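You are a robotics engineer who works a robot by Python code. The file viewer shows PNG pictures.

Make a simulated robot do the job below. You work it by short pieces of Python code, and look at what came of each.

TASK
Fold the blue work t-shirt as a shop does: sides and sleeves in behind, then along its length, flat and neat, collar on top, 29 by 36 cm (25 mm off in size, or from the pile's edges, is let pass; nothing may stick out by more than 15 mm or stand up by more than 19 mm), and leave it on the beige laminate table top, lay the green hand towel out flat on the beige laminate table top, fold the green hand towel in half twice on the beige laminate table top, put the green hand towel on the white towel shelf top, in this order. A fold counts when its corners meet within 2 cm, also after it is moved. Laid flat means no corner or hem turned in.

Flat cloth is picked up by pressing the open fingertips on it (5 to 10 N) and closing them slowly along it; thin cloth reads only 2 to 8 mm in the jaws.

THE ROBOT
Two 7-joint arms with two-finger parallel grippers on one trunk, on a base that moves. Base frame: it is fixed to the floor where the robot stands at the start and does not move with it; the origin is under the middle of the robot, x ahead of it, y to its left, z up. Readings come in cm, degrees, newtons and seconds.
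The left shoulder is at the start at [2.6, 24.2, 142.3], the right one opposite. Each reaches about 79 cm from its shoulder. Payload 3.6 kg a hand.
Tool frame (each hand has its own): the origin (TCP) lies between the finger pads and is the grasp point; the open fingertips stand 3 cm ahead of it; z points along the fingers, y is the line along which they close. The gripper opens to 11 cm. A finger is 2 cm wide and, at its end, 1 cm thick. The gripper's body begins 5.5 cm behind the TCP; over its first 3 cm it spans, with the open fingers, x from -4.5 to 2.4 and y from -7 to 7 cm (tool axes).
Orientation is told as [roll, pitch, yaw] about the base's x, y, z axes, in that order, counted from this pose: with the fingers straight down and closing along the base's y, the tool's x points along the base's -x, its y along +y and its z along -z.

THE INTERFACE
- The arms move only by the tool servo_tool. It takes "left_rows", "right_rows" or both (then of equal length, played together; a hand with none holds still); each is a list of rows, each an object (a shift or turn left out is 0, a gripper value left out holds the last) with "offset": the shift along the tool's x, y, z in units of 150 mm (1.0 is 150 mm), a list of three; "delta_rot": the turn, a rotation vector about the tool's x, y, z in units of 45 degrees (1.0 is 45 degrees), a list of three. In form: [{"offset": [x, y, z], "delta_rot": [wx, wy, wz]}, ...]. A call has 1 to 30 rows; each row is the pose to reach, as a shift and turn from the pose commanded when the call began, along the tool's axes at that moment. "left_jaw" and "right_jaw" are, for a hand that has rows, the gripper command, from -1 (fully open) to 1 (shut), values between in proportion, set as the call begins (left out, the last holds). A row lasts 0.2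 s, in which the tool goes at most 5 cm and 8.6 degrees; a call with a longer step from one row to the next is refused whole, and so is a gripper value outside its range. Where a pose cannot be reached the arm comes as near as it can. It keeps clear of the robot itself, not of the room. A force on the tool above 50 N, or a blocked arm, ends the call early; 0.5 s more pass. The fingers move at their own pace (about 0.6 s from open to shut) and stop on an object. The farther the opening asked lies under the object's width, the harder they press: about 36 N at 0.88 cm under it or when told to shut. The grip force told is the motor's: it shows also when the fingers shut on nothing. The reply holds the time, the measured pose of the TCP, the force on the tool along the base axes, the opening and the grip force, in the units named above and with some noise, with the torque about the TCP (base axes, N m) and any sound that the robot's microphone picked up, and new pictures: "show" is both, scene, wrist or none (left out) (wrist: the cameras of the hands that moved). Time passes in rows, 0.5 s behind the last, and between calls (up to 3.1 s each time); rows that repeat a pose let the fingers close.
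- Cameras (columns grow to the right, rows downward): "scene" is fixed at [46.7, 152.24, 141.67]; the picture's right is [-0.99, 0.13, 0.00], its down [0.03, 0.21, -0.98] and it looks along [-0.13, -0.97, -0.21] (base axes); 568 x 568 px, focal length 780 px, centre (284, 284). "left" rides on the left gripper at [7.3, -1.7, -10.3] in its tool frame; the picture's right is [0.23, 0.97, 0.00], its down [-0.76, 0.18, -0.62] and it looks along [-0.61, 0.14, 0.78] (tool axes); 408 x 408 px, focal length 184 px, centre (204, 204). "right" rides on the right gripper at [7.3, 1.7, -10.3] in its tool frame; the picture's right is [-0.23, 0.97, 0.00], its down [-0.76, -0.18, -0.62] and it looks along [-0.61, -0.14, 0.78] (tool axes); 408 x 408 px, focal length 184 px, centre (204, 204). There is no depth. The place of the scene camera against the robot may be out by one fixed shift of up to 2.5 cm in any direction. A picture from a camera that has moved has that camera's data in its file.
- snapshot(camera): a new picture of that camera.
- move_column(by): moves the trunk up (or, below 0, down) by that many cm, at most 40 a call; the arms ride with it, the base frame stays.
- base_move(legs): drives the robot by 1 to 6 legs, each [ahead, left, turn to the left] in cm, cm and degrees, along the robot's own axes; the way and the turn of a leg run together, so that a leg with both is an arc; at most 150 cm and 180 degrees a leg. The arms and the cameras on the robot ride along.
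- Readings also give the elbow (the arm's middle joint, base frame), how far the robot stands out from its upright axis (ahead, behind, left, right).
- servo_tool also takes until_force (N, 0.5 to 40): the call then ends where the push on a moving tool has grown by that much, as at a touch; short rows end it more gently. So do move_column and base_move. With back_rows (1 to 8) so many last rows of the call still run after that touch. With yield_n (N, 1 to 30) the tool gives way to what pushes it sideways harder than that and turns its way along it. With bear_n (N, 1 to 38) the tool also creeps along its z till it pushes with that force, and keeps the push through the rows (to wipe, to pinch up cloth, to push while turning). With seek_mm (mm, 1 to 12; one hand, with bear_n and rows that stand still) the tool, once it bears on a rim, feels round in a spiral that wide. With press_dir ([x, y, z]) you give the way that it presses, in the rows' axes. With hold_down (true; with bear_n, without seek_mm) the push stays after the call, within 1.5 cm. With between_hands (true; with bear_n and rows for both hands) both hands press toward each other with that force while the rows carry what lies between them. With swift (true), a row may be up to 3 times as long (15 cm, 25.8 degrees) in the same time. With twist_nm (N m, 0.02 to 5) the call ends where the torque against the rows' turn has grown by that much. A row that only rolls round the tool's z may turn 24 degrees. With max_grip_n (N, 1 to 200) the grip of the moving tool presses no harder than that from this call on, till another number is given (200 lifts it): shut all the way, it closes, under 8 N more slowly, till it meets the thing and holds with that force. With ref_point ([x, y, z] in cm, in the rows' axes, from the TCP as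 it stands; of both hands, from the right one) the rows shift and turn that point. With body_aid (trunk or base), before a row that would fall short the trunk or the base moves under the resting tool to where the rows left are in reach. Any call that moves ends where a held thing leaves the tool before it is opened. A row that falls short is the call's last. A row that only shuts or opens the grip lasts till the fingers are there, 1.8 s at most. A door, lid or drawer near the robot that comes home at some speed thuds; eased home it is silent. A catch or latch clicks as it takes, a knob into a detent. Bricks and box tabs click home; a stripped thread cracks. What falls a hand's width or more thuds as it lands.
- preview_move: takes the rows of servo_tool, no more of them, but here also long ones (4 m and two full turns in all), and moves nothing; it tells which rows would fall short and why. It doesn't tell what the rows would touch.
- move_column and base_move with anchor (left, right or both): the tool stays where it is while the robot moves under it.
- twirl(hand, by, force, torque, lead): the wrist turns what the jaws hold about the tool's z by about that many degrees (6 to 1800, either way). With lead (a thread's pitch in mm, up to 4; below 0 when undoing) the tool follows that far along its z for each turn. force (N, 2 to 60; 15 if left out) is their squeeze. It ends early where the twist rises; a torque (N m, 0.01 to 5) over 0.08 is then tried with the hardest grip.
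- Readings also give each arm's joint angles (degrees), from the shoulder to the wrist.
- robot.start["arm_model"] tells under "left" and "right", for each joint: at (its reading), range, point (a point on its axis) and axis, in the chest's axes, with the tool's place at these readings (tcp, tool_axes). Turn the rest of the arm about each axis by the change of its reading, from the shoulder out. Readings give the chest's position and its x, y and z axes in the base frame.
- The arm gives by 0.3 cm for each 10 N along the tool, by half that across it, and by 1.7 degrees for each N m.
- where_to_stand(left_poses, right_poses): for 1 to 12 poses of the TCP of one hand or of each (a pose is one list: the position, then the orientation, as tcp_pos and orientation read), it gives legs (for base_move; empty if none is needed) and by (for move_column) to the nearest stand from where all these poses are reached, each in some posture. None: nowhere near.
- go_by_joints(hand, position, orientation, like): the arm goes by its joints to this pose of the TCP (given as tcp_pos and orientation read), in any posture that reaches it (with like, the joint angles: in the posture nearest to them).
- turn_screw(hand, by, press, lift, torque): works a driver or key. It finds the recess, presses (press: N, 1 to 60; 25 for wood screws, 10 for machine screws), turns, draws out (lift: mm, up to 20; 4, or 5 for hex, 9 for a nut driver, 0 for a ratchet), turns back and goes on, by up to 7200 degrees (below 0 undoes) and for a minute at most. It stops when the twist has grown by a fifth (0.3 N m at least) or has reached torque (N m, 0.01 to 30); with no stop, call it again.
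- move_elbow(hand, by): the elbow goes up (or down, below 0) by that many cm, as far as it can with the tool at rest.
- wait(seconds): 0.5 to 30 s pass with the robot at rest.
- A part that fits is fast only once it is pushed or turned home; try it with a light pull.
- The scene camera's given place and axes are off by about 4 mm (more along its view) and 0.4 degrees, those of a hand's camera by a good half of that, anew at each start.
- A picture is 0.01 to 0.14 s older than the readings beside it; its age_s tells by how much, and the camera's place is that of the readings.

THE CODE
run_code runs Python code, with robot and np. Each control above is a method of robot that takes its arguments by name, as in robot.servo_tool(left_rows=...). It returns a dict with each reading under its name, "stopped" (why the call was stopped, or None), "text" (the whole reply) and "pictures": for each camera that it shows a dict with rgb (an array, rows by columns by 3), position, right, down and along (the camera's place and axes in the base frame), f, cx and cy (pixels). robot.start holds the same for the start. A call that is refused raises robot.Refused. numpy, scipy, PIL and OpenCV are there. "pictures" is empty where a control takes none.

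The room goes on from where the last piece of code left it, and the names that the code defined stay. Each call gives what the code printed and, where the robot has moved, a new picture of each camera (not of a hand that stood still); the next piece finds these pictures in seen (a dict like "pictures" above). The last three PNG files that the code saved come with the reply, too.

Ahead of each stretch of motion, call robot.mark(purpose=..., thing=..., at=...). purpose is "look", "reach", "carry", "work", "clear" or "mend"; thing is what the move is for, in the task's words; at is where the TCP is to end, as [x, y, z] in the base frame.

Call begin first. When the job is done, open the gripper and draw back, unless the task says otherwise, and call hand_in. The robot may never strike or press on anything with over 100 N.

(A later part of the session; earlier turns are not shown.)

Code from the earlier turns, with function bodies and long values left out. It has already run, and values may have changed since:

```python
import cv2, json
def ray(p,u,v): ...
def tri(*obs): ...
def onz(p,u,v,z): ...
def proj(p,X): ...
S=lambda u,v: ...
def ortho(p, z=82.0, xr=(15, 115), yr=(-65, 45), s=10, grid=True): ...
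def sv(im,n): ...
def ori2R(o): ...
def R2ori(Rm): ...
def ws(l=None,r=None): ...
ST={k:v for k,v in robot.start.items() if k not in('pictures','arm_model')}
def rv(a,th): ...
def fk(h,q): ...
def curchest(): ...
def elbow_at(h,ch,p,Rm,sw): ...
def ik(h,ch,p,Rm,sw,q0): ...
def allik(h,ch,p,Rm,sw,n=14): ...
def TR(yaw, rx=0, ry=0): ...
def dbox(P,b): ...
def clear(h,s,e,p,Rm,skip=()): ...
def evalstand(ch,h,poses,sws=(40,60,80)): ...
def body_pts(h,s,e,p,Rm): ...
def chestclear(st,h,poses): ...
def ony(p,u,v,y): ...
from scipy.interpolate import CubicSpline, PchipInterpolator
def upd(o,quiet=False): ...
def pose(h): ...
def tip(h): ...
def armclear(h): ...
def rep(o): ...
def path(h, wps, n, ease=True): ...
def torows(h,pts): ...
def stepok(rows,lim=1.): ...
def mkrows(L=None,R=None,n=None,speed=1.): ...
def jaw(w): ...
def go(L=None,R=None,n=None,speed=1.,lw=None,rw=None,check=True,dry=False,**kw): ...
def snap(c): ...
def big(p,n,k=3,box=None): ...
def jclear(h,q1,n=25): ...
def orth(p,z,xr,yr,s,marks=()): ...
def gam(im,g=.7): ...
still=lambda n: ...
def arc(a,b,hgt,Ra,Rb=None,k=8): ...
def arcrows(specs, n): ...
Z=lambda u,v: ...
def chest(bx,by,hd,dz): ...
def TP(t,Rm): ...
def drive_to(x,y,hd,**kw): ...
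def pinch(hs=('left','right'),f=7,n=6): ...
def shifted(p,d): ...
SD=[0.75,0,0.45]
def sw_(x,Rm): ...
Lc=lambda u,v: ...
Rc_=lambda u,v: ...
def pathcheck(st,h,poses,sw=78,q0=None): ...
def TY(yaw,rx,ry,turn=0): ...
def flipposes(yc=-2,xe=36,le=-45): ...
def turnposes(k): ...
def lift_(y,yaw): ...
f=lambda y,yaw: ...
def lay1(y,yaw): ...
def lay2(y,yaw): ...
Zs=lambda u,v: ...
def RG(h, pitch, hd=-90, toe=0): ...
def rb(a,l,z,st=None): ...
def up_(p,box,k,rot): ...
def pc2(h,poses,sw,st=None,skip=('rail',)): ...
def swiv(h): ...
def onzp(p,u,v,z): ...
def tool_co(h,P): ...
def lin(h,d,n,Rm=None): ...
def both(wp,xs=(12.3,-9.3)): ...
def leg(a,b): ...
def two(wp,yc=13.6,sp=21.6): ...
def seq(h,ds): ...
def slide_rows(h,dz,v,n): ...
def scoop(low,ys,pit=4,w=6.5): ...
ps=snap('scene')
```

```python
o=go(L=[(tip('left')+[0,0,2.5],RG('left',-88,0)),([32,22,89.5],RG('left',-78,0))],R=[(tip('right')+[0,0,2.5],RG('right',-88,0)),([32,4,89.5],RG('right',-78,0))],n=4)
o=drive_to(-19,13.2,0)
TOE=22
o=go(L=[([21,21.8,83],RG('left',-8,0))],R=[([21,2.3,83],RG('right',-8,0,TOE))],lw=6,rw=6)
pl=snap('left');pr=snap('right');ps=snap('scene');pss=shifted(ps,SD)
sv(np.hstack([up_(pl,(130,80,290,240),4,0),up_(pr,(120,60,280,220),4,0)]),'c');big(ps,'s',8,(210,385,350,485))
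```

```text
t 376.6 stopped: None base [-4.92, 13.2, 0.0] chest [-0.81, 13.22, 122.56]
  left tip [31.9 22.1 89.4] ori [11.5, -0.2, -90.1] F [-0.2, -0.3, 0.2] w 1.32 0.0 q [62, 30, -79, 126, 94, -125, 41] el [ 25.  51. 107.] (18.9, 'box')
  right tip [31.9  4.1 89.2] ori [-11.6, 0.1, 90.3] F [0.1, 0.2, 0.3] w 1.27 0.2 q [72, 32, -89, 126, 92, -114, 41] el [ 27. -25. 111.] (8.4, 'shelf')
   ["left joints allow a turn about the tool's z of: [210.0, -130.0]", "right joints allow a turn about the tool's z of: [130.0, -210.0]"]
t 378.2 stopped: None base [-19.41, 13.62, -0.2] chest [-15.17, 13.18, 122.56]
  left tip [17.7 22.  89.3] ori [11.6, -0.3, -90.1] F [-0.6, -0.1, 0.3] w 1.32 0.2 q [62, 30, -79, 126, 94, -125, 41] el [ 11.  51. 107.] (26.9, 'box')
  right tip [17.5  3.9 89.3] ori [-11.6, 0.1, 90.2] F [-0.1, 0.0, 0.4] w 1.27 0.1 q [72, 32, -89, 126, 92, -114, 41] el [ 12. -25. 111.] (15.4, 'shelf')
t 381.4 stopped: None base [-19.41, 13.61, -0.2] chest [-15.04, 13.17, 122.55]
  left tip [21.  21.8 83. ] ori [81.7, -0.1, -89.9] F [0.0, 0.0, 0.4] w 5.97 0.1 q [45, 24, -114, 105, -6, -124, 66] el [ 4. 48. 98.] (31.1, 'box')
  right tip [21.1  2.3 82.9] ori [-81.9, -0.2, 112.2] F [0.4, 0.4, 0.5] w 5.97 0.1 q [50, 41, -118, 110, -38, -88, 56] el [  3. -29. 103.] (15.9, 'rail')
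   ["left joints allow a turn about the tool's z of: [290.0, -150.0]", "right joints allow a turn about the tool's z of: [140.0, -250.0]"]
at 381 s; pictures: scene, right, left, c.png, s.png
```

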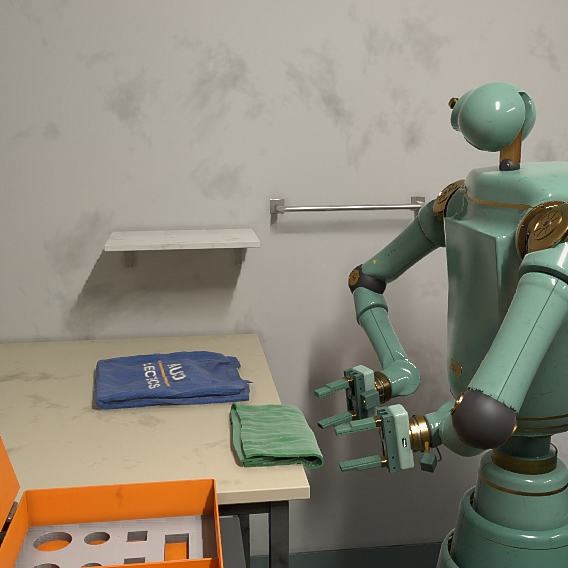

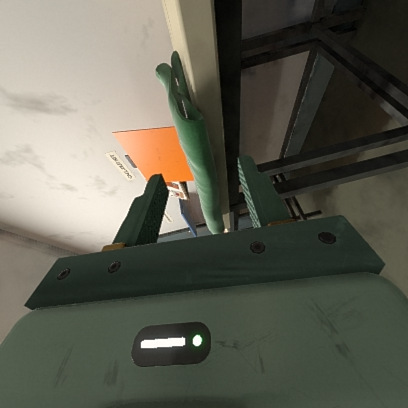

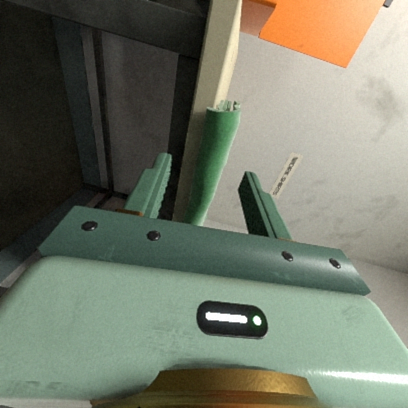

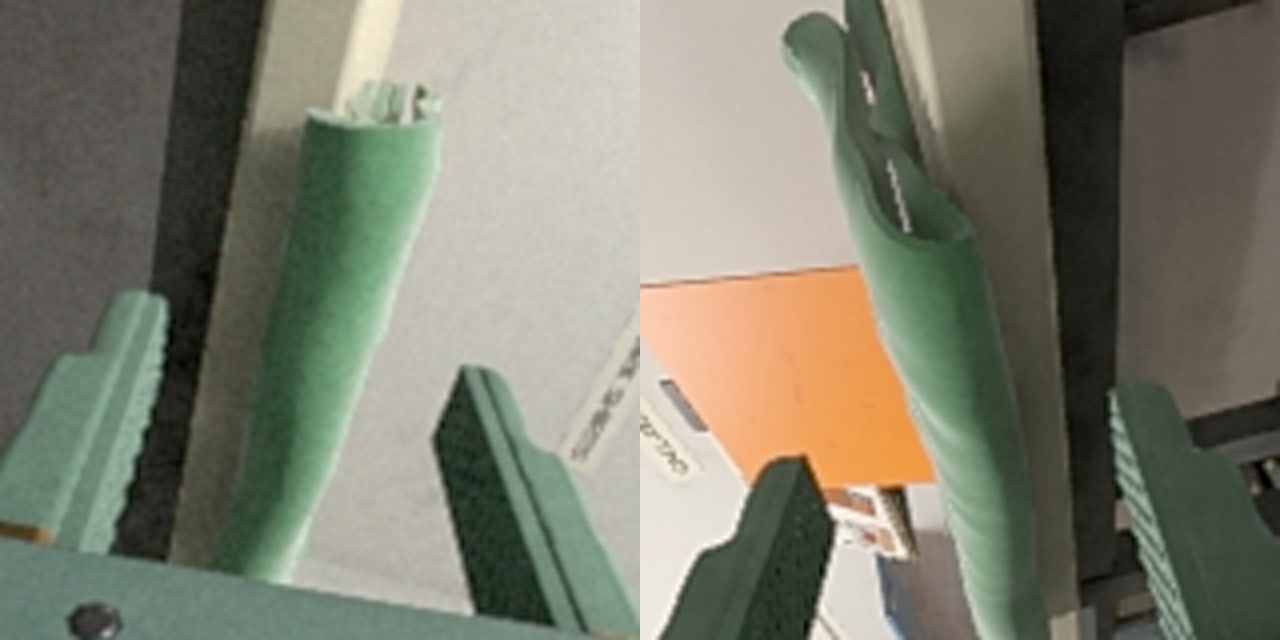

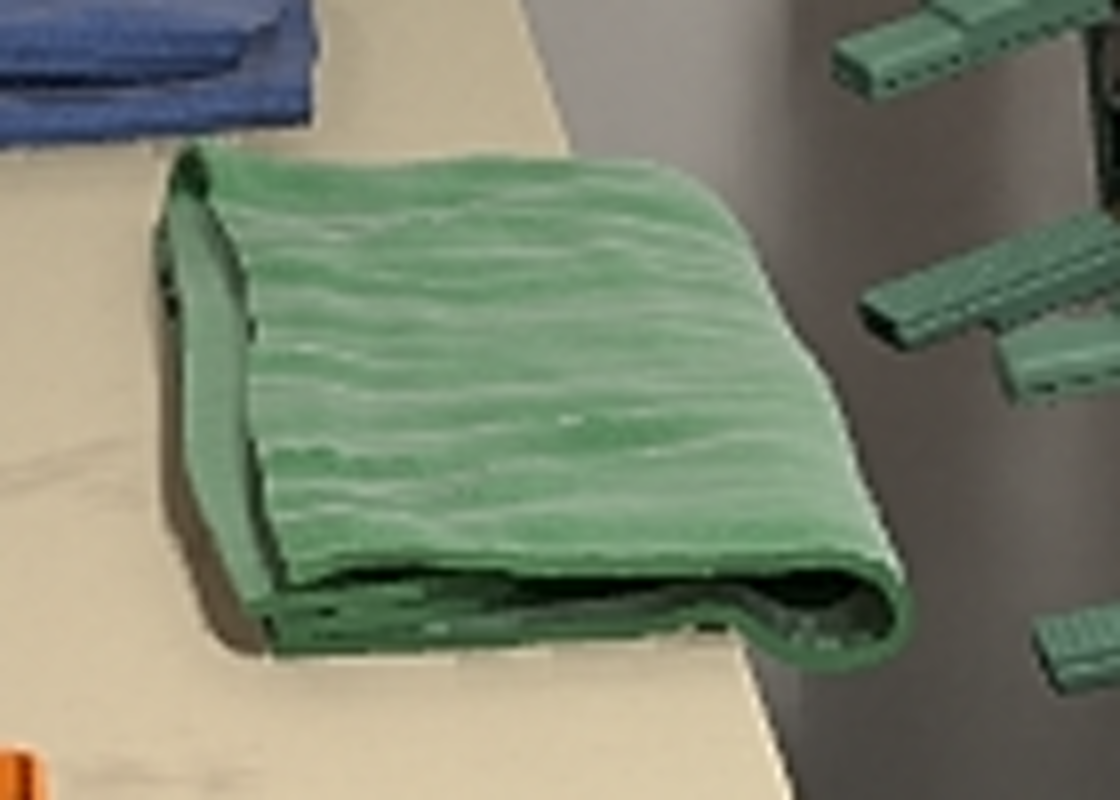

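```python
o=go(L=[([27.15,21.8,82.8],RG('left',-8,0))],R=[([26.95,4.8,82.8],RG('right',-8,0,TOE))],n=4)
o=upd(robot.servo_tool(left_rows=still(9),right_rows=still(9),left_jaw=1,right_jaw=1,max_grip_n=20))
pl=snap('left');pr=snap('right');ps=snap('scene');pss=shifted(ps,SD)
sv(np.hstack([up_(pl,(130,80,290,240),4,0),up_(pr,(120,60,280,220),4,0)]),'c');big(ps,'s',8,(210,385,350,485))
```

```text
t 382.7 stopped: None base [-19.41, 13.61, -0.2] chest [-15.06, 13.16, 122.59]
  left tip [27.2 21.7 82.8] ori [82.2, -0.2, -89.9] F [-0.1, -0.2, 0.3] w 5.97 0.1 q [52, 22, -114, 98, -4, -116, 66] el [  7.  47. 100.] (25.7, 'box')
  right tip [27.   4.8 82.8] ori [-81.8, 0.2, 111.6] F [0.2, 0.0, 0.4] w 5.97 0.1 q [54, 35, -115, 102, -33, -83, 55] el [  6. -26. 103.] (18.8, 'rail')
   ["left joints allow a turn about the tool's z of: [280.0, -160.0]", "right joints allow a turn about the tool's z of: [340.0, -250.0]"]
t 386.9 stopped: None base [-19.41, 13.61, -0.2] chest [-15.06, 13.17, 122.59]
  left tip [27.2 21.7 82.8] ori [82.0, 0.1, -89.9] F [-0.2, -0.2, 1.0] w 1.19 20.3 q [52, 22, -114, 98, -4, -116, 65] el [  7.  47. 100.] (25.6, 'box')
  right tip [27.   4.8 82.8] ori [-81.8, 0.2, 111.6] F [0.5, 0.4, 0.6] w 1.0 19.9 q [54, 35, -115, 102, -33, -83, 54] el [  6. -26. 103.] (18.8, 'rail')
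   ["left joints allow a turn about the tool's z of: [280.0, -160.0]", "right joints allow a turn about the tool's z of: [340.0, -250.0]"]
at 387 s; pictures: scene, right, left, c.png, s.png
```

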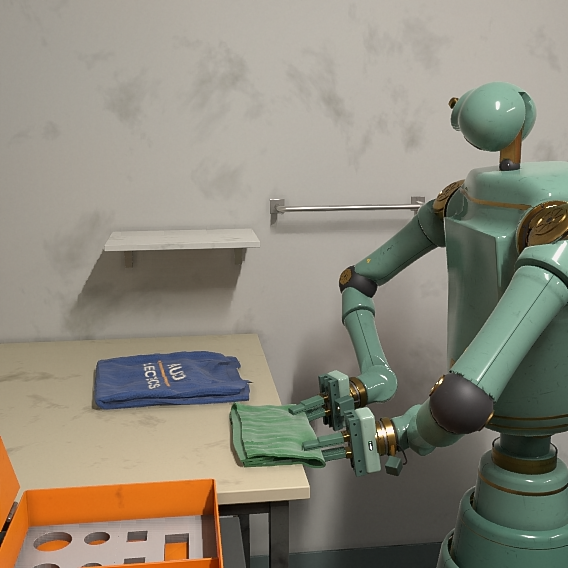

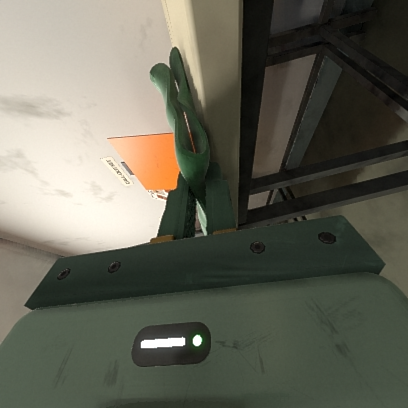

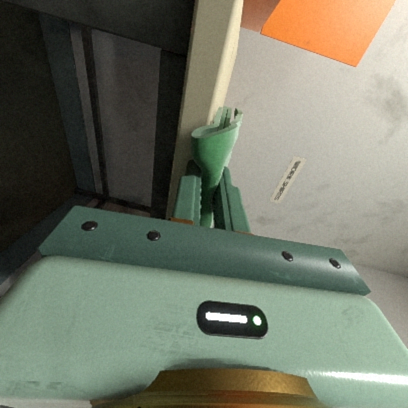

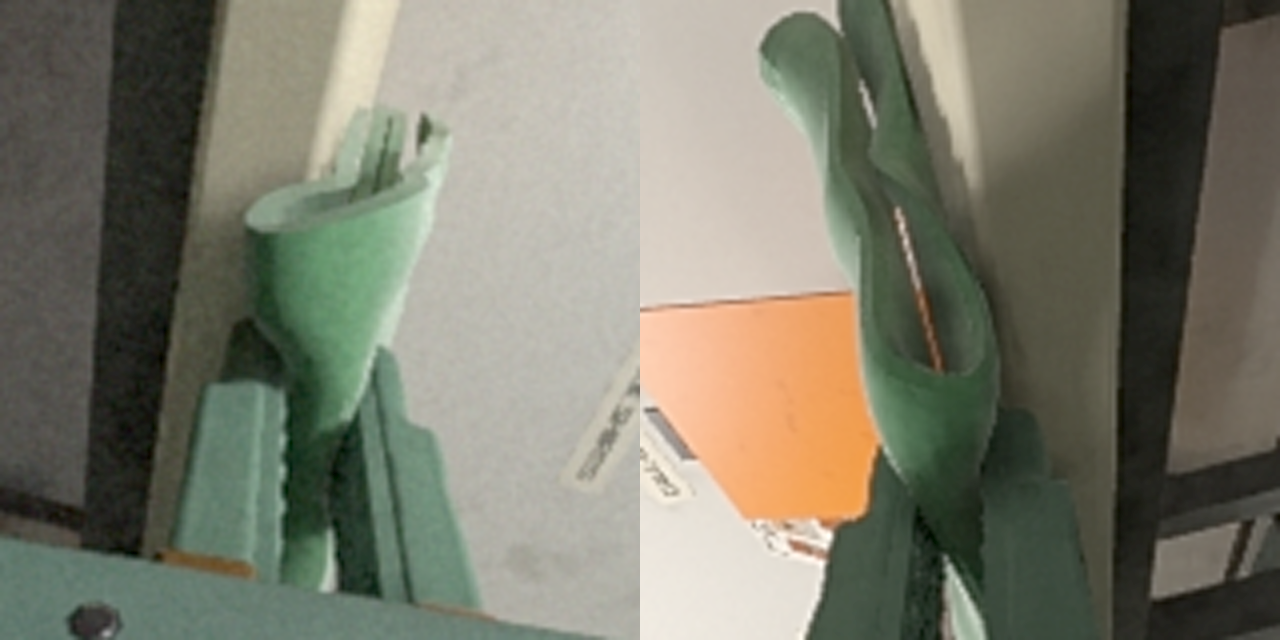

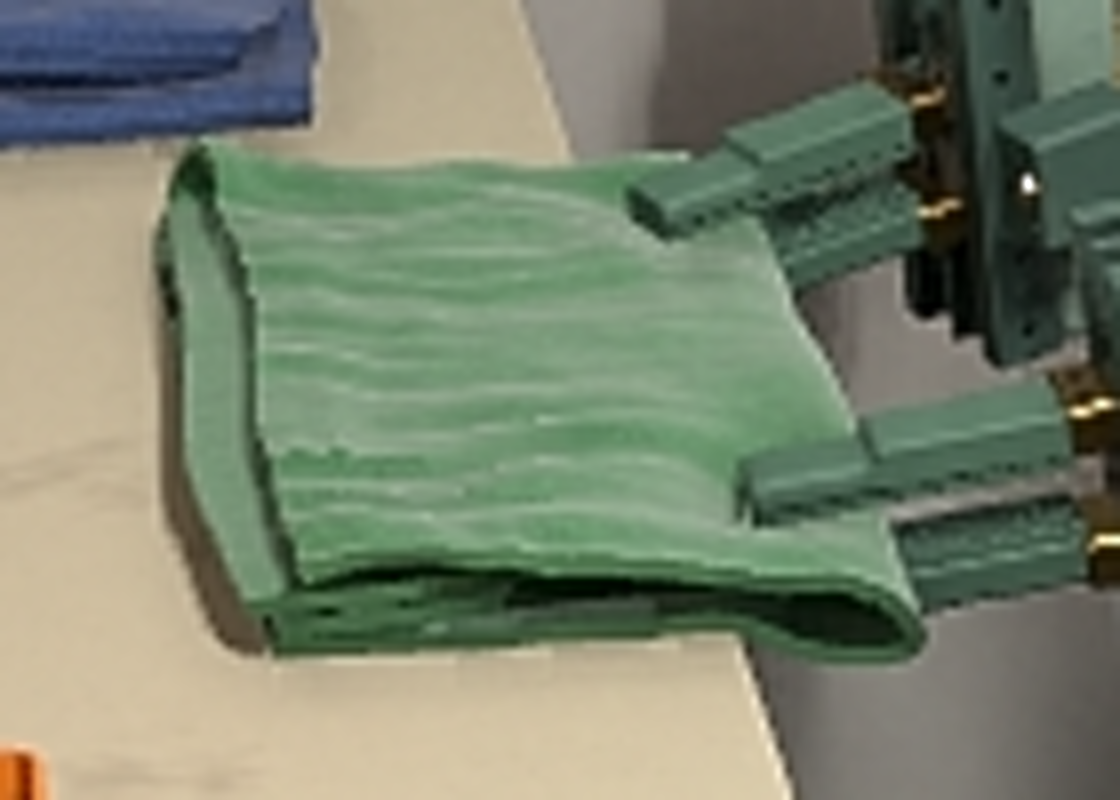

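```python
O0=(tip('left')+tip('right'))/2;REL={h:(tip(h)-O0,pose(h)[1]) for h in('left','right')}
print(REL['left'][0])
def piece(wps):
    out={'L':[],'R':[]}
    for p,yaw,pit in wps:
        M=rv([0,0,1],np.radians(yaw))@rv([0,1,0],np.radians(-pit))
        for k,h in(('L','left'),('R','right')): out[k].append((np.array(p,float)+M@REL[h][0],M@REL[h][1]))
    return out
def pgo(wps,n,dry=False,**kw):
    # rigid motion of both hands: interpolate the towel's pose, not each hand's
    P=np.array([np.r_[w[0],w[1],w[2]] for w in [PC[0]]+wps],float);d=np.diff(P,axis=0)
    sg=np.maximum(np.linalg.norm(d[:,:3],axis=1)/4,np.linalg.norm(d[:,3:],axis=1)/8);s=np.r_[0,np.cumsum(sg)]/sg.sum()
    t=np.arange(1,n+1)/n;t=np.clip(.5*t+.5*(3*t*t-2*t**3),0,s[-1]);Q=PchipInterpolator(s,P)(t)
    W=piece([(q[:3],q[3],q[4]) for q in Q]);rows=dict(left_rows=torows('left',W['L']),right_rows=torows('right',W['R']))
    tx=robot.preview_move(**rows)['text']
    if dry: print(tx,[stepok(r,1.) for r in rows.values()]);return W
    assert 'every row' in tx,tx
    o=upd(robot.servo_tool(**rows,**kw));PC[0]=wps[-1];return o
PC=[(O0,0,0)]
LIFT=[([27.5,13.3,88],0,-10),([31,14.5,99],-3,-30),([36,20,116],-20,-35),([37.4,26.3,130],-34,-35)]
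W=pgo(LIFT,20,dry=True)
for h,k in(('left','L'),('right','R')): print(pc2(h,[TP(*x) for x in W[k][::3]+W[k][-1:]],swiv(h),skip=()))
st=(2,2,-56,-19.6)
W=piece([([44.3,-38,130],-90,-35),([44.3,-54,126],-90,-30),([44.3,-46,114.3],-90,-22),([44.3,-36,117],-90,-22)])
for h,k in(('left','L'),('right','R')): print(pc2(h,[TP(*x) for x in W[k]],75,st,skip=('table',)))
```

```text
[ 0.1  8.5 -0. ]
every row is in reach [np.True_, np.True_]
[(42, 'j3:35', 't8', [8, 47, 101]), (35, 'j4:24', 't11', [10, 50, 106]), (32, 'j4:17', 't18', [12, 53, 111]), (33, 'j4:20', 't26', [12, 55, 117]), (38, 'j4:31', 'b34', [11, 58, 122]), (43, 'j4:43', 'l39', [10, 58, 127]), (47, 'j5:48', 'l41', [9, 58, 130]), (48, 'j5:45', 'l41', [9, 58, 131])]
[(40, 'j3:32', 't8', [7, -27, 104]), (33, 'j4:20', 't11', [8, -30, 110]), (31, 'j4:14', 's14', [11, -30, 117]), (32, 'j4:17', 's16', [14, -26, 122]), (36, 'j4:27', 's22', [17, -20, 127]), (42, 'j2:33', 's28', [17, -13, 131]), (47, 'j2:22', 'r34', [16, -8, 134]), (48, 'j2:20', 'r34', [15, -6, 135])]
[(48, 'j1:28', 's22', [52, 6, 139]), (57, 'j5:34', 'w10', [48, -9, 134]), (46, 'j3:36', 's3', [55, 2, 129]), (39, 'j3:24', 's13', [56, 12, 131])]
[(48, 'j2:22', 'r17', [3, -37, 138]), (50, 'j2:33', 'w9', [-1, -42, 135]), (44, 'j2:28', 's2', [3, -42, 129]), (43, 'j2:18', 'r11', [7, -38, 131])]
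at 387 s; pictures: scene
```

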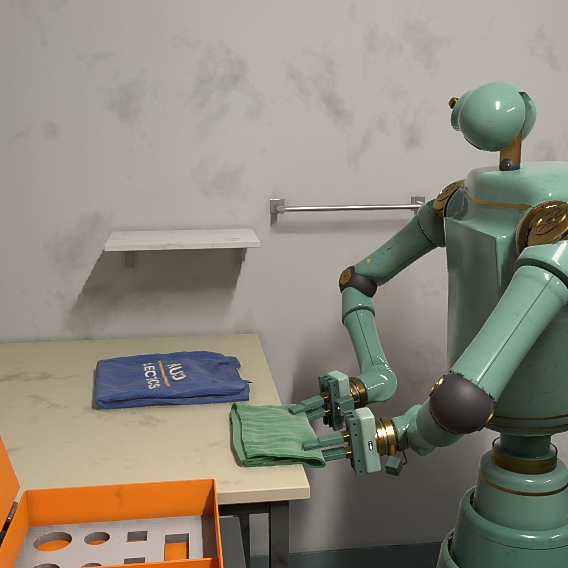

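```python
robot.mark(purpose='carry',thing='green hand towel',at=[52.8,-42,116])
o=pgo(LIFT,20)
ps0=snap('scene')
if o['stopped'] is None and min(ST['left_grip_width'],ST['right_grip_width'])>.7:
    o=drive_to(1.5,0.5,-56)
ps=snap('scene');pl=snap('left');pr=snap('right')
sv(np.hstack([cv2.resize(p['rgb'][120:320,130:330],None,fx=3,fy=3,interpolation=cv2.INTER_CUBIC) for p in(ps0,ps)]),'s')
```

```text
t 391.4 stopped: None base [-19.41, 13.62, -0.2] chest [-15.03, 13.22, 122.58]
  left tip [ 42.1  33.3 130. ] ori [47.3, 0.2, -124.1] F [-0.8, -1.2, 0.2] w 1.19 19.9 q [107, 44, -62, 86, 116, -95, -51] el [ 10.  57. 128.] (41.1, 'lid')
  right tip [ 32.4  19.4 130. ] ori [-48.8, -12.0, 74.3] F [0.7, 1.3, -0.1] w 0.97 19.0 q [132, -1, -88, 85, 115, -117, 54] el [ 12.  -8. 141.] (34.4, 'rail')
   ["left joints allow a turn about the tool's z of: [130.0, -260.0]", "right joints allow a turn about the tool's z of: [140.0, -240.0]"]
t 395.8 stopped: None base [1.84, -0.02, -55.1] chest [4.17, -3.15, 122.56]
  left tip [ 53.1 -38.7 130. ] ori [47.2, 0.2, -179.4] F [-1.1, 0.3, 0.6] w 1.19 19.5 q [107, 44, -62, 86, 116, -95, -51] el [ 55.   1. 128.] (21.5, 'shelf')
  right tip [ 36.2 -38.7 130.1] ori [-48.8, -12.1, 19.1] F [1.5, -0.3, -0.3] w 0.97 17.7 q [132, -1, -88, 85, 114, -117, 54] el [  2. -37. 141.] (18.4, 'wall')
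at 397 s; pictures: scene, right, left, s.png
```

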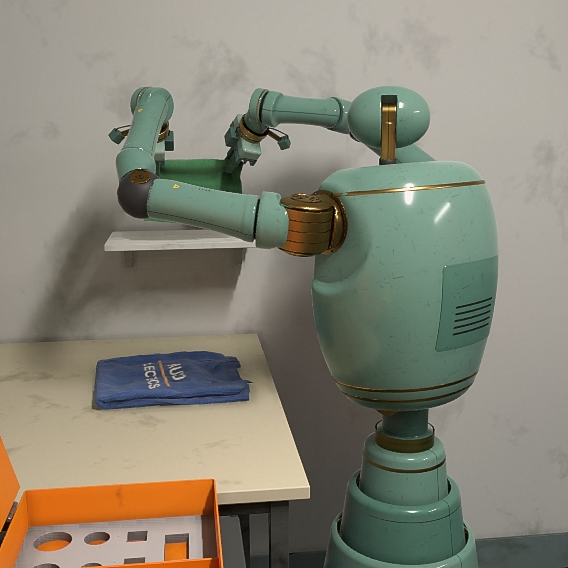

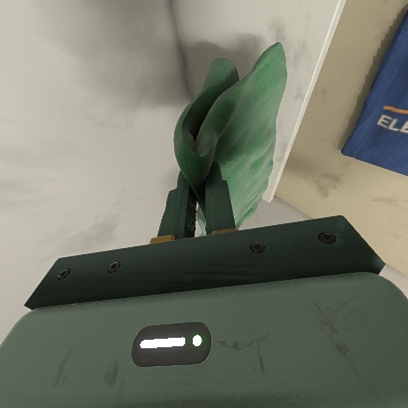

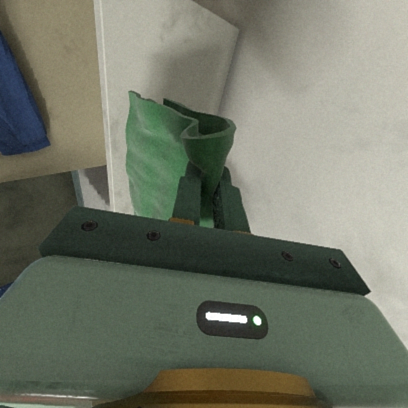

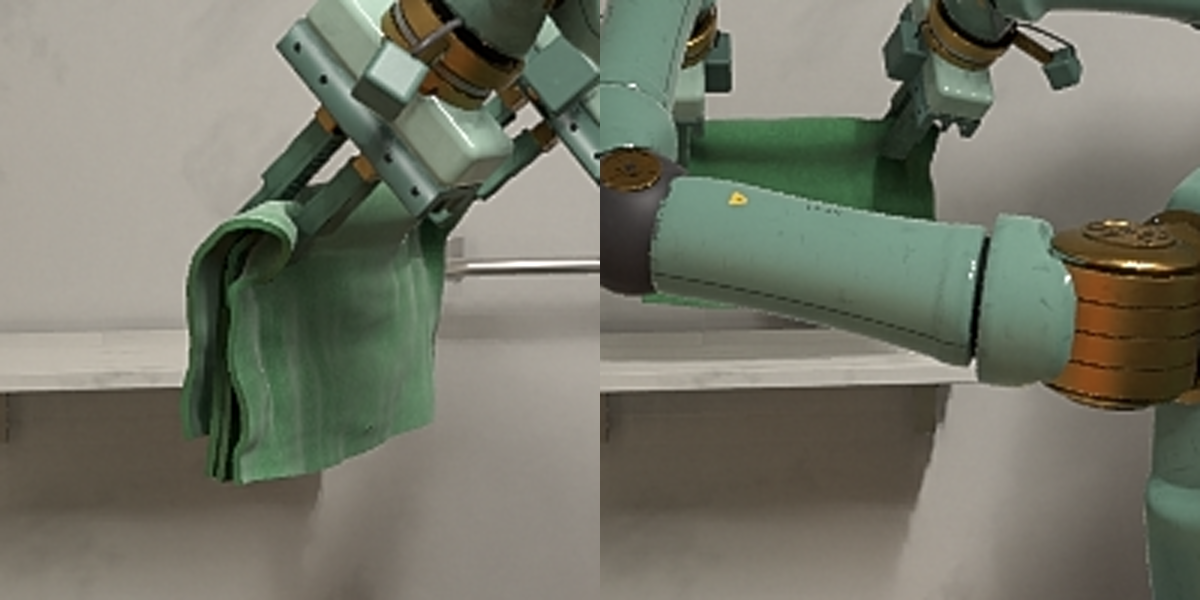

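```python
pss=shifted(ps,SD);print('bottom L',tri((pss,145,220.5),(pl,130,92)))
print('shelf front',[onzp(pl,u,v,112).tolist() for u,v in[(104,10),(107,100),(110,190)]],'back corner',onzp(pl,240,26,112),[onzp(pr,u,v,112).tolist() for u,v in[(338,10),(300,100),(263,200)]])
Oc=(tip('left')+tip('right'))/2;print(Oc);PC[0]=(Oc,-89.3,-35)
for st in [(1.84,0,-55.1,-19.6),(1.84,-4,-55.1,-19.6),(1.84,-3,-60,-19.6)]:
    W=piece([([43.8,-54.5,126],-90,-45),([43.8,-51,123],-90,-45),([43.8,-46.5,118.5],-90,-35),([43.8,-44.5,114.3],-90,-20),([43.8,-36,117],-90,-20)])
    print(st)
    for h,k in(('left','L'),('right','R')): print('  ',pc2(h,[TP(*x) for x in W[k]],62,st,skip=('table',)))
print(swiv('left'),swiv('right'))
```

```text
bottom L (array([ 56.3, -39.3, 117.8]), [0.17, 0.17])
shelf front [[61.9, -40.0, 112.0], [53.8, -39.7, 112.0], [40.1, -39.0, 112.0]] back corner [ 66.3 -62.9 112. ] [[31.7, -38.4, 112.0], [40.1, -39.2, 112.0], [67.0, -40.6, 112.0]]
[ 44.7 -38.7 130.1]
(1.84, 0, -55.1, -19.6)
   [('far', 61), (57, 'j5:18', 'w10', [46, -10, 136]), (49, 'j3:23', 's8', [51, -2, 136]), (43, 'j3:16', 's4', [54, 2, 133]), (37, 'j3:1', 's12', [53, 11, 136])]
   [(52, 'j2:33', 'w6', [-1, -42, 140]), (49, 'j2:33', 'w9', [-1, -42, 139]), (45, 'j2:30', 's8', [1, -42, 137]), (42, 'j2:24', 's3', [4, -42, 133]), (42, 'j2:15', 's12', [8, -38, 135])]
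(1.84, -4, -55.1, -19.6)
   [(57, 'j5:14', 'w6', [46, -14, 138]), (53, 'j5:21', 'w10', [49, -9, 138]), (46, 'j3:18', 's8', [52, -2, 137]), (40, 'j3:11', 's4', [54, 2, 134]), (35, 'j3:0', 's12', [53, 11, 137])]
   [(50, 'j2:32', 'w6', [-1, -45, 140]), (48, 'j2:32', 'w9', [-1, -45, 140]), (44, 'j2:27', 's8', [2, -45, 137]), (42, 'j2:19', 's3', [6, -44, 134]), (42, 'j2:9', 's12', [9, -39, 135])]
(1.84, -3, -60, -19.6)
   [(56, 'j5:16', 'w6', [47, -13, 138]), (52, 'j3:23', 'w10', [50, -9, 139]), (44, 'j3:13', 's8', [53, -2, 138]), (39, 'j3:4', 's4', [55, 2, 134]), (34, 'j3:0', 's12', [53, 11, 137])]
   [(52, 'j2:25', 'w6', [-1, -43, 140]), (50, 'j2:26', 'w9', [-1, -43, 139]), (46, 'j2:22', 's8', [1, -43, 137]), (44, 'j2:15', 's3', [4, -42, 133]), (44, 'j2:6', 's12', [7, -38, 135])]
114 66
at 397 s; pictures: none, as the robot has not moved
```

```python
pl=snap('left');pr=snap('right')
sv(np.hstack([orth(pl,112,(22,72),(-68,-30),16),orth(pr,112,(22,72),(-68,-30),16)]),'o')
sv(np.hstack([up_(pl,(60,0,300,240),3,0),up_(pr,(150,0,390,240),3,0)]),'c')
```

```text
at 399 s; pictures: o.png, c.png
```

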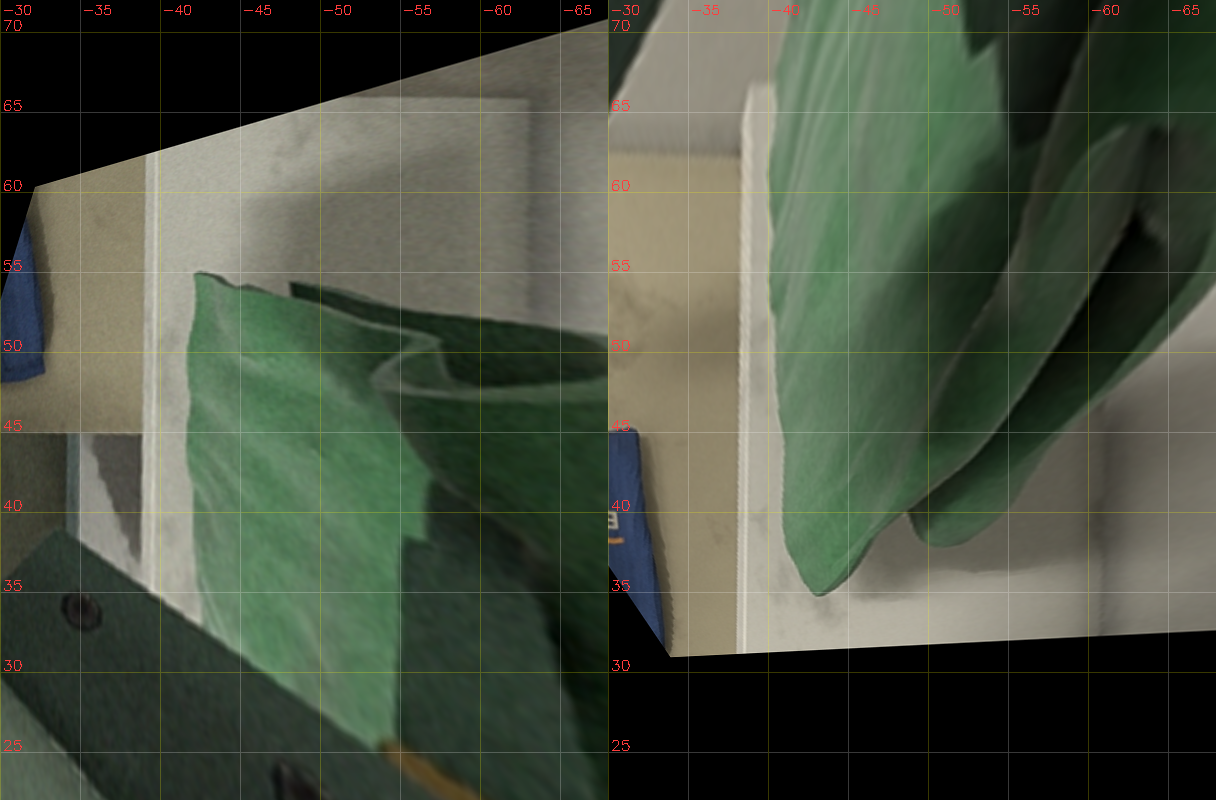

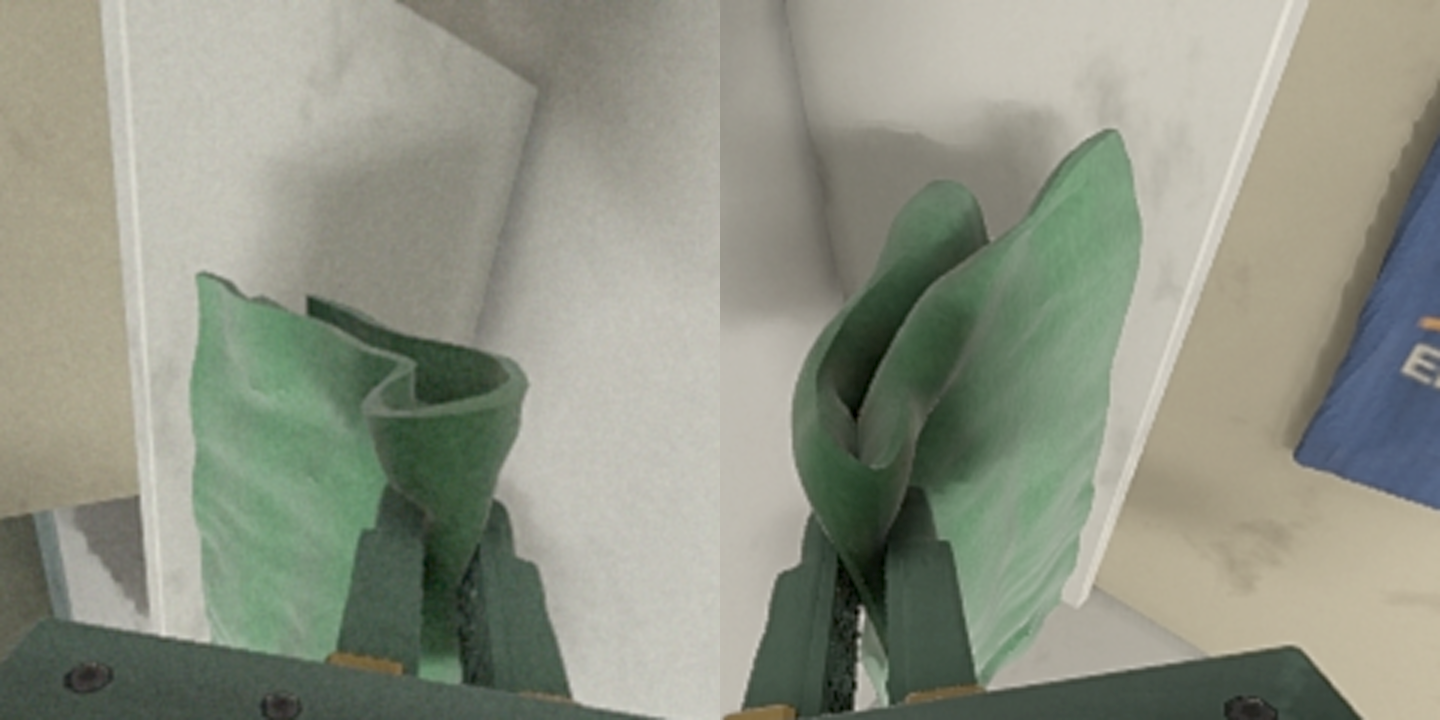

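```python
o=drive_to(1.8,-4.3,-55.1)
Oc=(tip('left')+tip('right'))/2;d=tip('left')-tip('right');yaw=np.degrees(np.arctan2(d[1],d[0])-np.arctan2(REL['left'][0][1],REL['left'][0][0]));print(Oc,yaw)
PC[0]=(Oc,yaw,-35)
o=pgo([([43.8,-51,128.5],-89.5,-38),([43.5,-56.3,126],-89.5,-40)],11)
pl=snap('left');pr=snap('right')
sv(np.hstack([up_(pl,(60,0,300,240),3,0),up_(pr,(150,0,390,240),3,0)]),'c')
```

```text
t 400.0 stopped: None base [1.83, -4.01, -54.8] chest [4.15, -7.39, 122.58]
  left tip [ 53.1 -43.  130. ] ori [47.3, 0.2, -179.4] F [-1.1, 0.4, 0.2] w 1.19 19.5 q [107, 44, -62, 86, 116, -95, -51] el [ 55.  -4. 128.] (19.7, 'wall')
  right tip [ 36.2 -42.9 130.1] ori [-48.8, -12.1, 19.1] F [1.4, 0.2, -0.2] w 0.97 17.7 q [132, -1, -88, 85, 114, -117, 54] el [  2. -42. 141.] (14.1, 'wall')
[ 44.7 -42.9 130. ] -89.48468827186039
t 403.7 stopped: None base [1.83, -4.01, -54.8] chest [4.11, -7.51, 122.57]
  left tip [ 51.9 -56.5 126. ] ori [41.9, 0.3, -179.6] F [-1.7, 0.2, 0.1] w 1.19 19.9 q [107, 16, -64, 48, 107, -91, -66] el [ 47. -16. 129.] (5.2, 'wall')
  right tip [ 35.  -56.4 126.1] ori [-44.1, -13.7, 17.5] F [1.6, -0.2, -0.2] w 0.97 17.8 q [119, 11, -86, 80, 101, -107, 35] el [ -1. -48. 134.] (5.0, 'wall')
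   ["left joints allow a turn about the tool's z of: [100.0, -260.0]", "right joints allow a turn about the tool's z of: [140.0, -210.0]"]
at 404 s; pictures: scene, right, left, c.png
```

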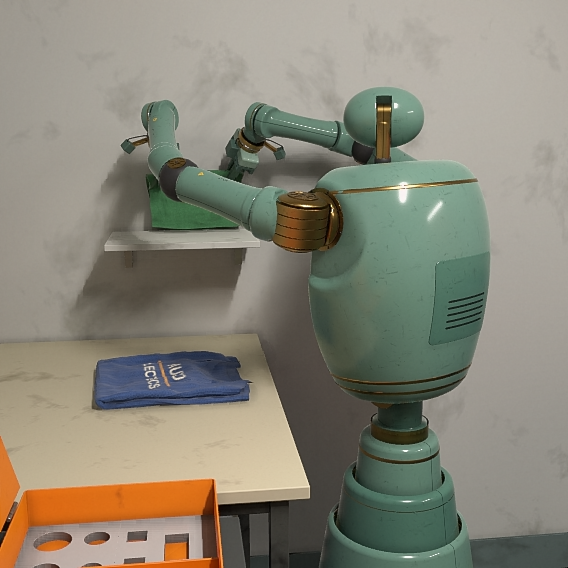

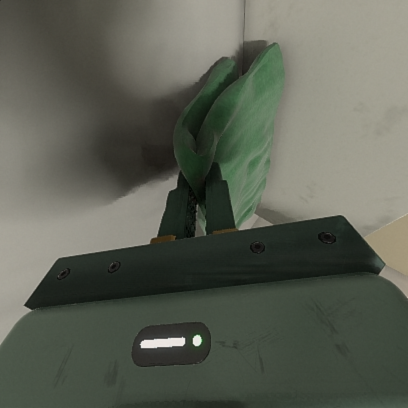

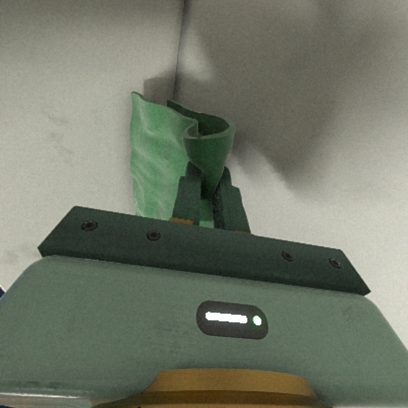

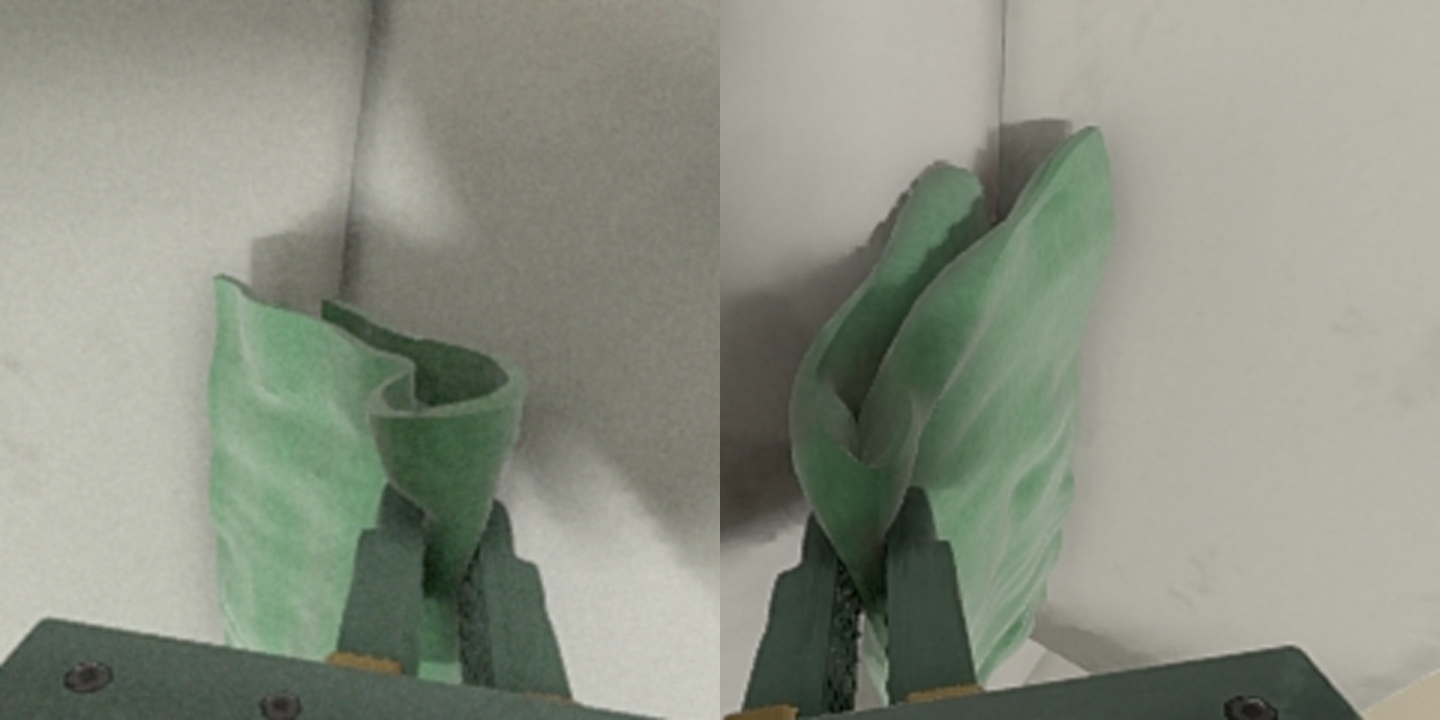

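```python
o=pgo([([43.5,-53.6,124.4],-89.5,-41),([43.5,-50,121.5],-89.5,-40),([43.5,-46.6,118],-89.5,-31),([43.5,-45,115.3],-89.5,-20)],14)
pl=snap('left');pr=snap('right');ps=snap('scene')
sv(np.hstack([up_(pl,(100,40,340,260),3,0),up_(pr,(70,40,310,260),3,0)]),'c');big(ps,'s',6,(100,170,290,270))
```

```text
t 408.2 stopped: None base [1.83, -4.01, -54.8] chest [4.12, -7.54, 122.41]
  left tip [ 51.9 -45.  115.3] ori [61.9, -0.1, -179.3] F [-0.2, 0.3, 0.6] w 1.19 19.6 q [78, 54, -59, 107, 81, -57, -55] el [ 56.   2. 117.] (3.8, 'shelf')
  right tip [ 34.9 -44.9 115.4] ori [-62.5, -6.8, 21.1] F [0.3, -0.2, 0.4] w 0.95 17.1 q [122, -3, -106, 104, 94, -118, 75] el [  5. -44. 135.] (3.6, 'shelf')
   ["left joints allow a turn about the tool's z of: [120.0, -230.0]", "right joints allow a turn about the tool's z of: [90.0, -240.0]"]
at 408 s; pictures: scene, right, left, c.png, s.png
```

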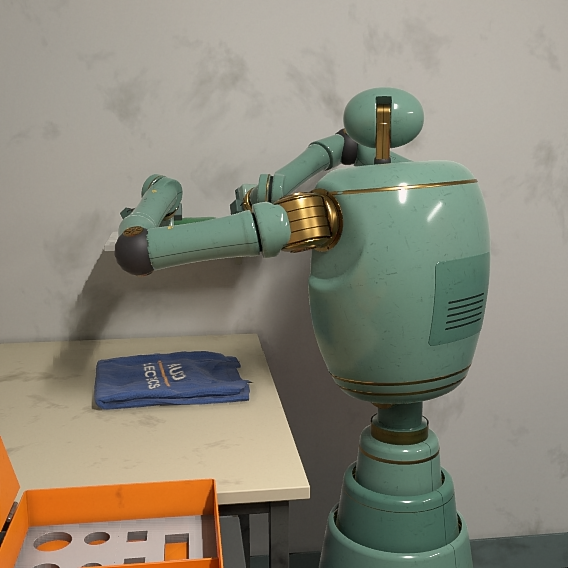

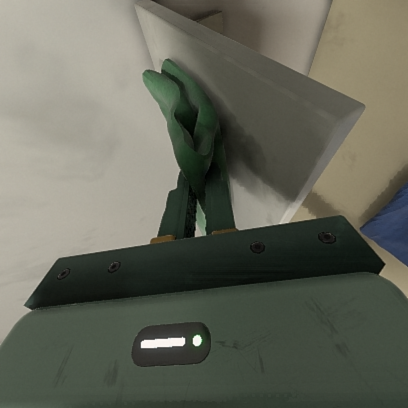

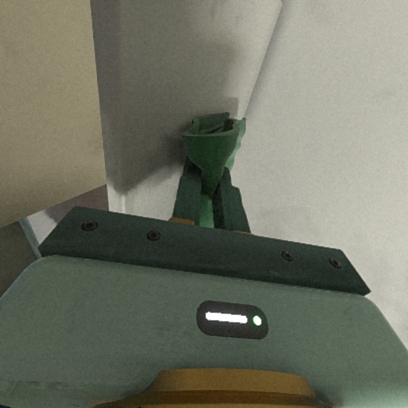

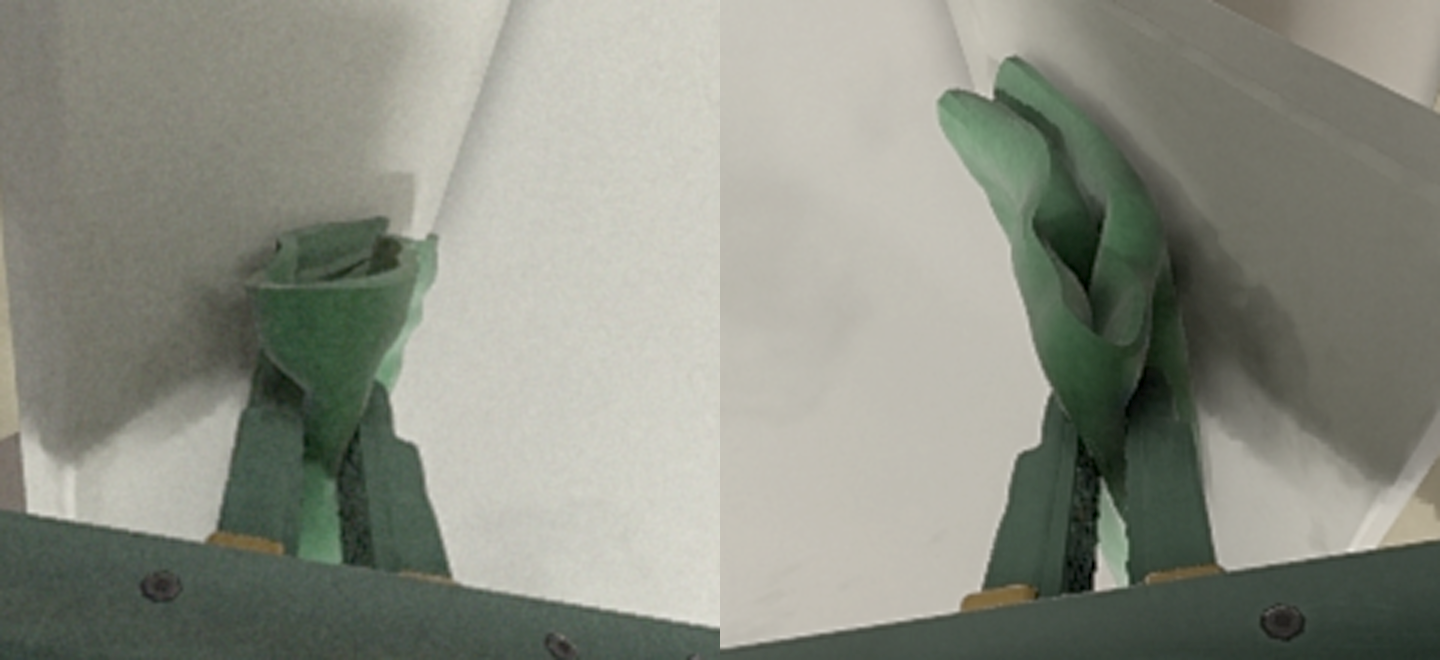

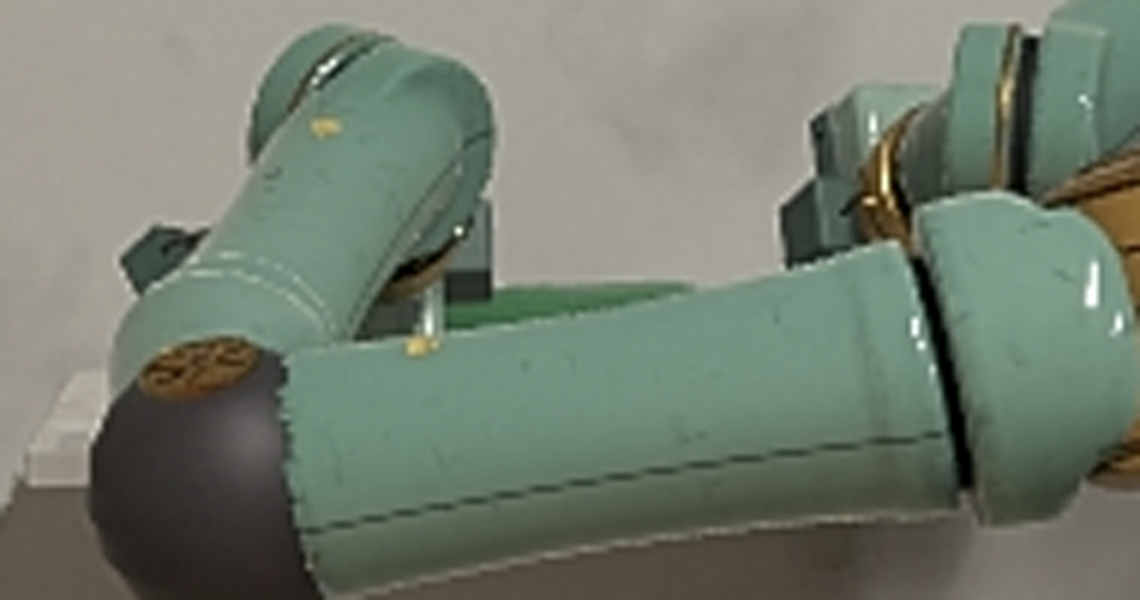

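```python
o=pgo([([43.5,-45.2,114.55],-89.5,-20)],2)
robot.mark(purpose='clear',thing='green hand towel',at=[53,-34,129])
RL,RR=pose('left')[1],pose('right')[1];a,b=tip('left'),tip('right')
o=go(L=[(a+[0,.1,.1],RL),(a+[0.3,6,.15],RL)],R=[(b+[0,.1,.1],RR),(b+[-2,5.8,.15],RR)],n=7,lw=2.7,rw=2.5,max_grip_n=200)
pl=snap('left');pr=snap('right')
sv(np.hstack([up_(pl,(100,40,340,260),3,0),up_(pr,(70,20,310,240),3,0)]),'c')
```

```text
t 409.0 stopped: None base [1.83, -4.01, -54.8] chest [4.11, -7.52, 122.41]
  left tip [ 52.  -45.2 114.4] ori [62.1, 0.3, -179.3] F [-1.0, 0.5, 1.9] w 1.19 20.1 q [77, 53, -59, 107, 79, -55, -56] el [ 56.   2. 117.] (3.1, 'shelf')
  right tip [ 35.  -45.2 114.5] ori [-63.4, -7.1, 20.7] F [1.0, 0.3, 0.6] w 0.95 17.5 q [121, -3, -107, 104, 93, -118, 76] el [  5. -44. 134.] (2.7, 'shelf')
   ["left joints allow a turn about the tool's z of: [120.0, -230.0]", "right joints allow a turn about the tool's z of: [90.0, -250.0]"]
t 410.9 stopped: None base [1.83, -4.01, -54.8] chest [4.11, -7.47, 122.63]
  left tip [ 52.3 -39.2 114.5] ori [62.1, 0.3, -179.3] F [0.2, 0.2, 0.6] w 2.7 0.1 q [74, 65, -57, 117, 82, -52, -56] el [ 56.   8. 118.] (8.7, 'shelf')
  right tip [ 33.  -39.4 114.6] ori [-63.3, -7.0, 20.7] F [0.4, 0.0, 0.6] w 2.46 0.0 q [127, -9, -107, 109, 104, -123, 89] el [  7. -40. 137.] (8.1, 'shelf')
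   ["left joints allow a turn about the tool's z of: [110.0, -230.0]", "right joints allow a turn about the tool's z of: [90.0, -270.0]"]
at 411 s; pictures: scene, right, left, c.png
```

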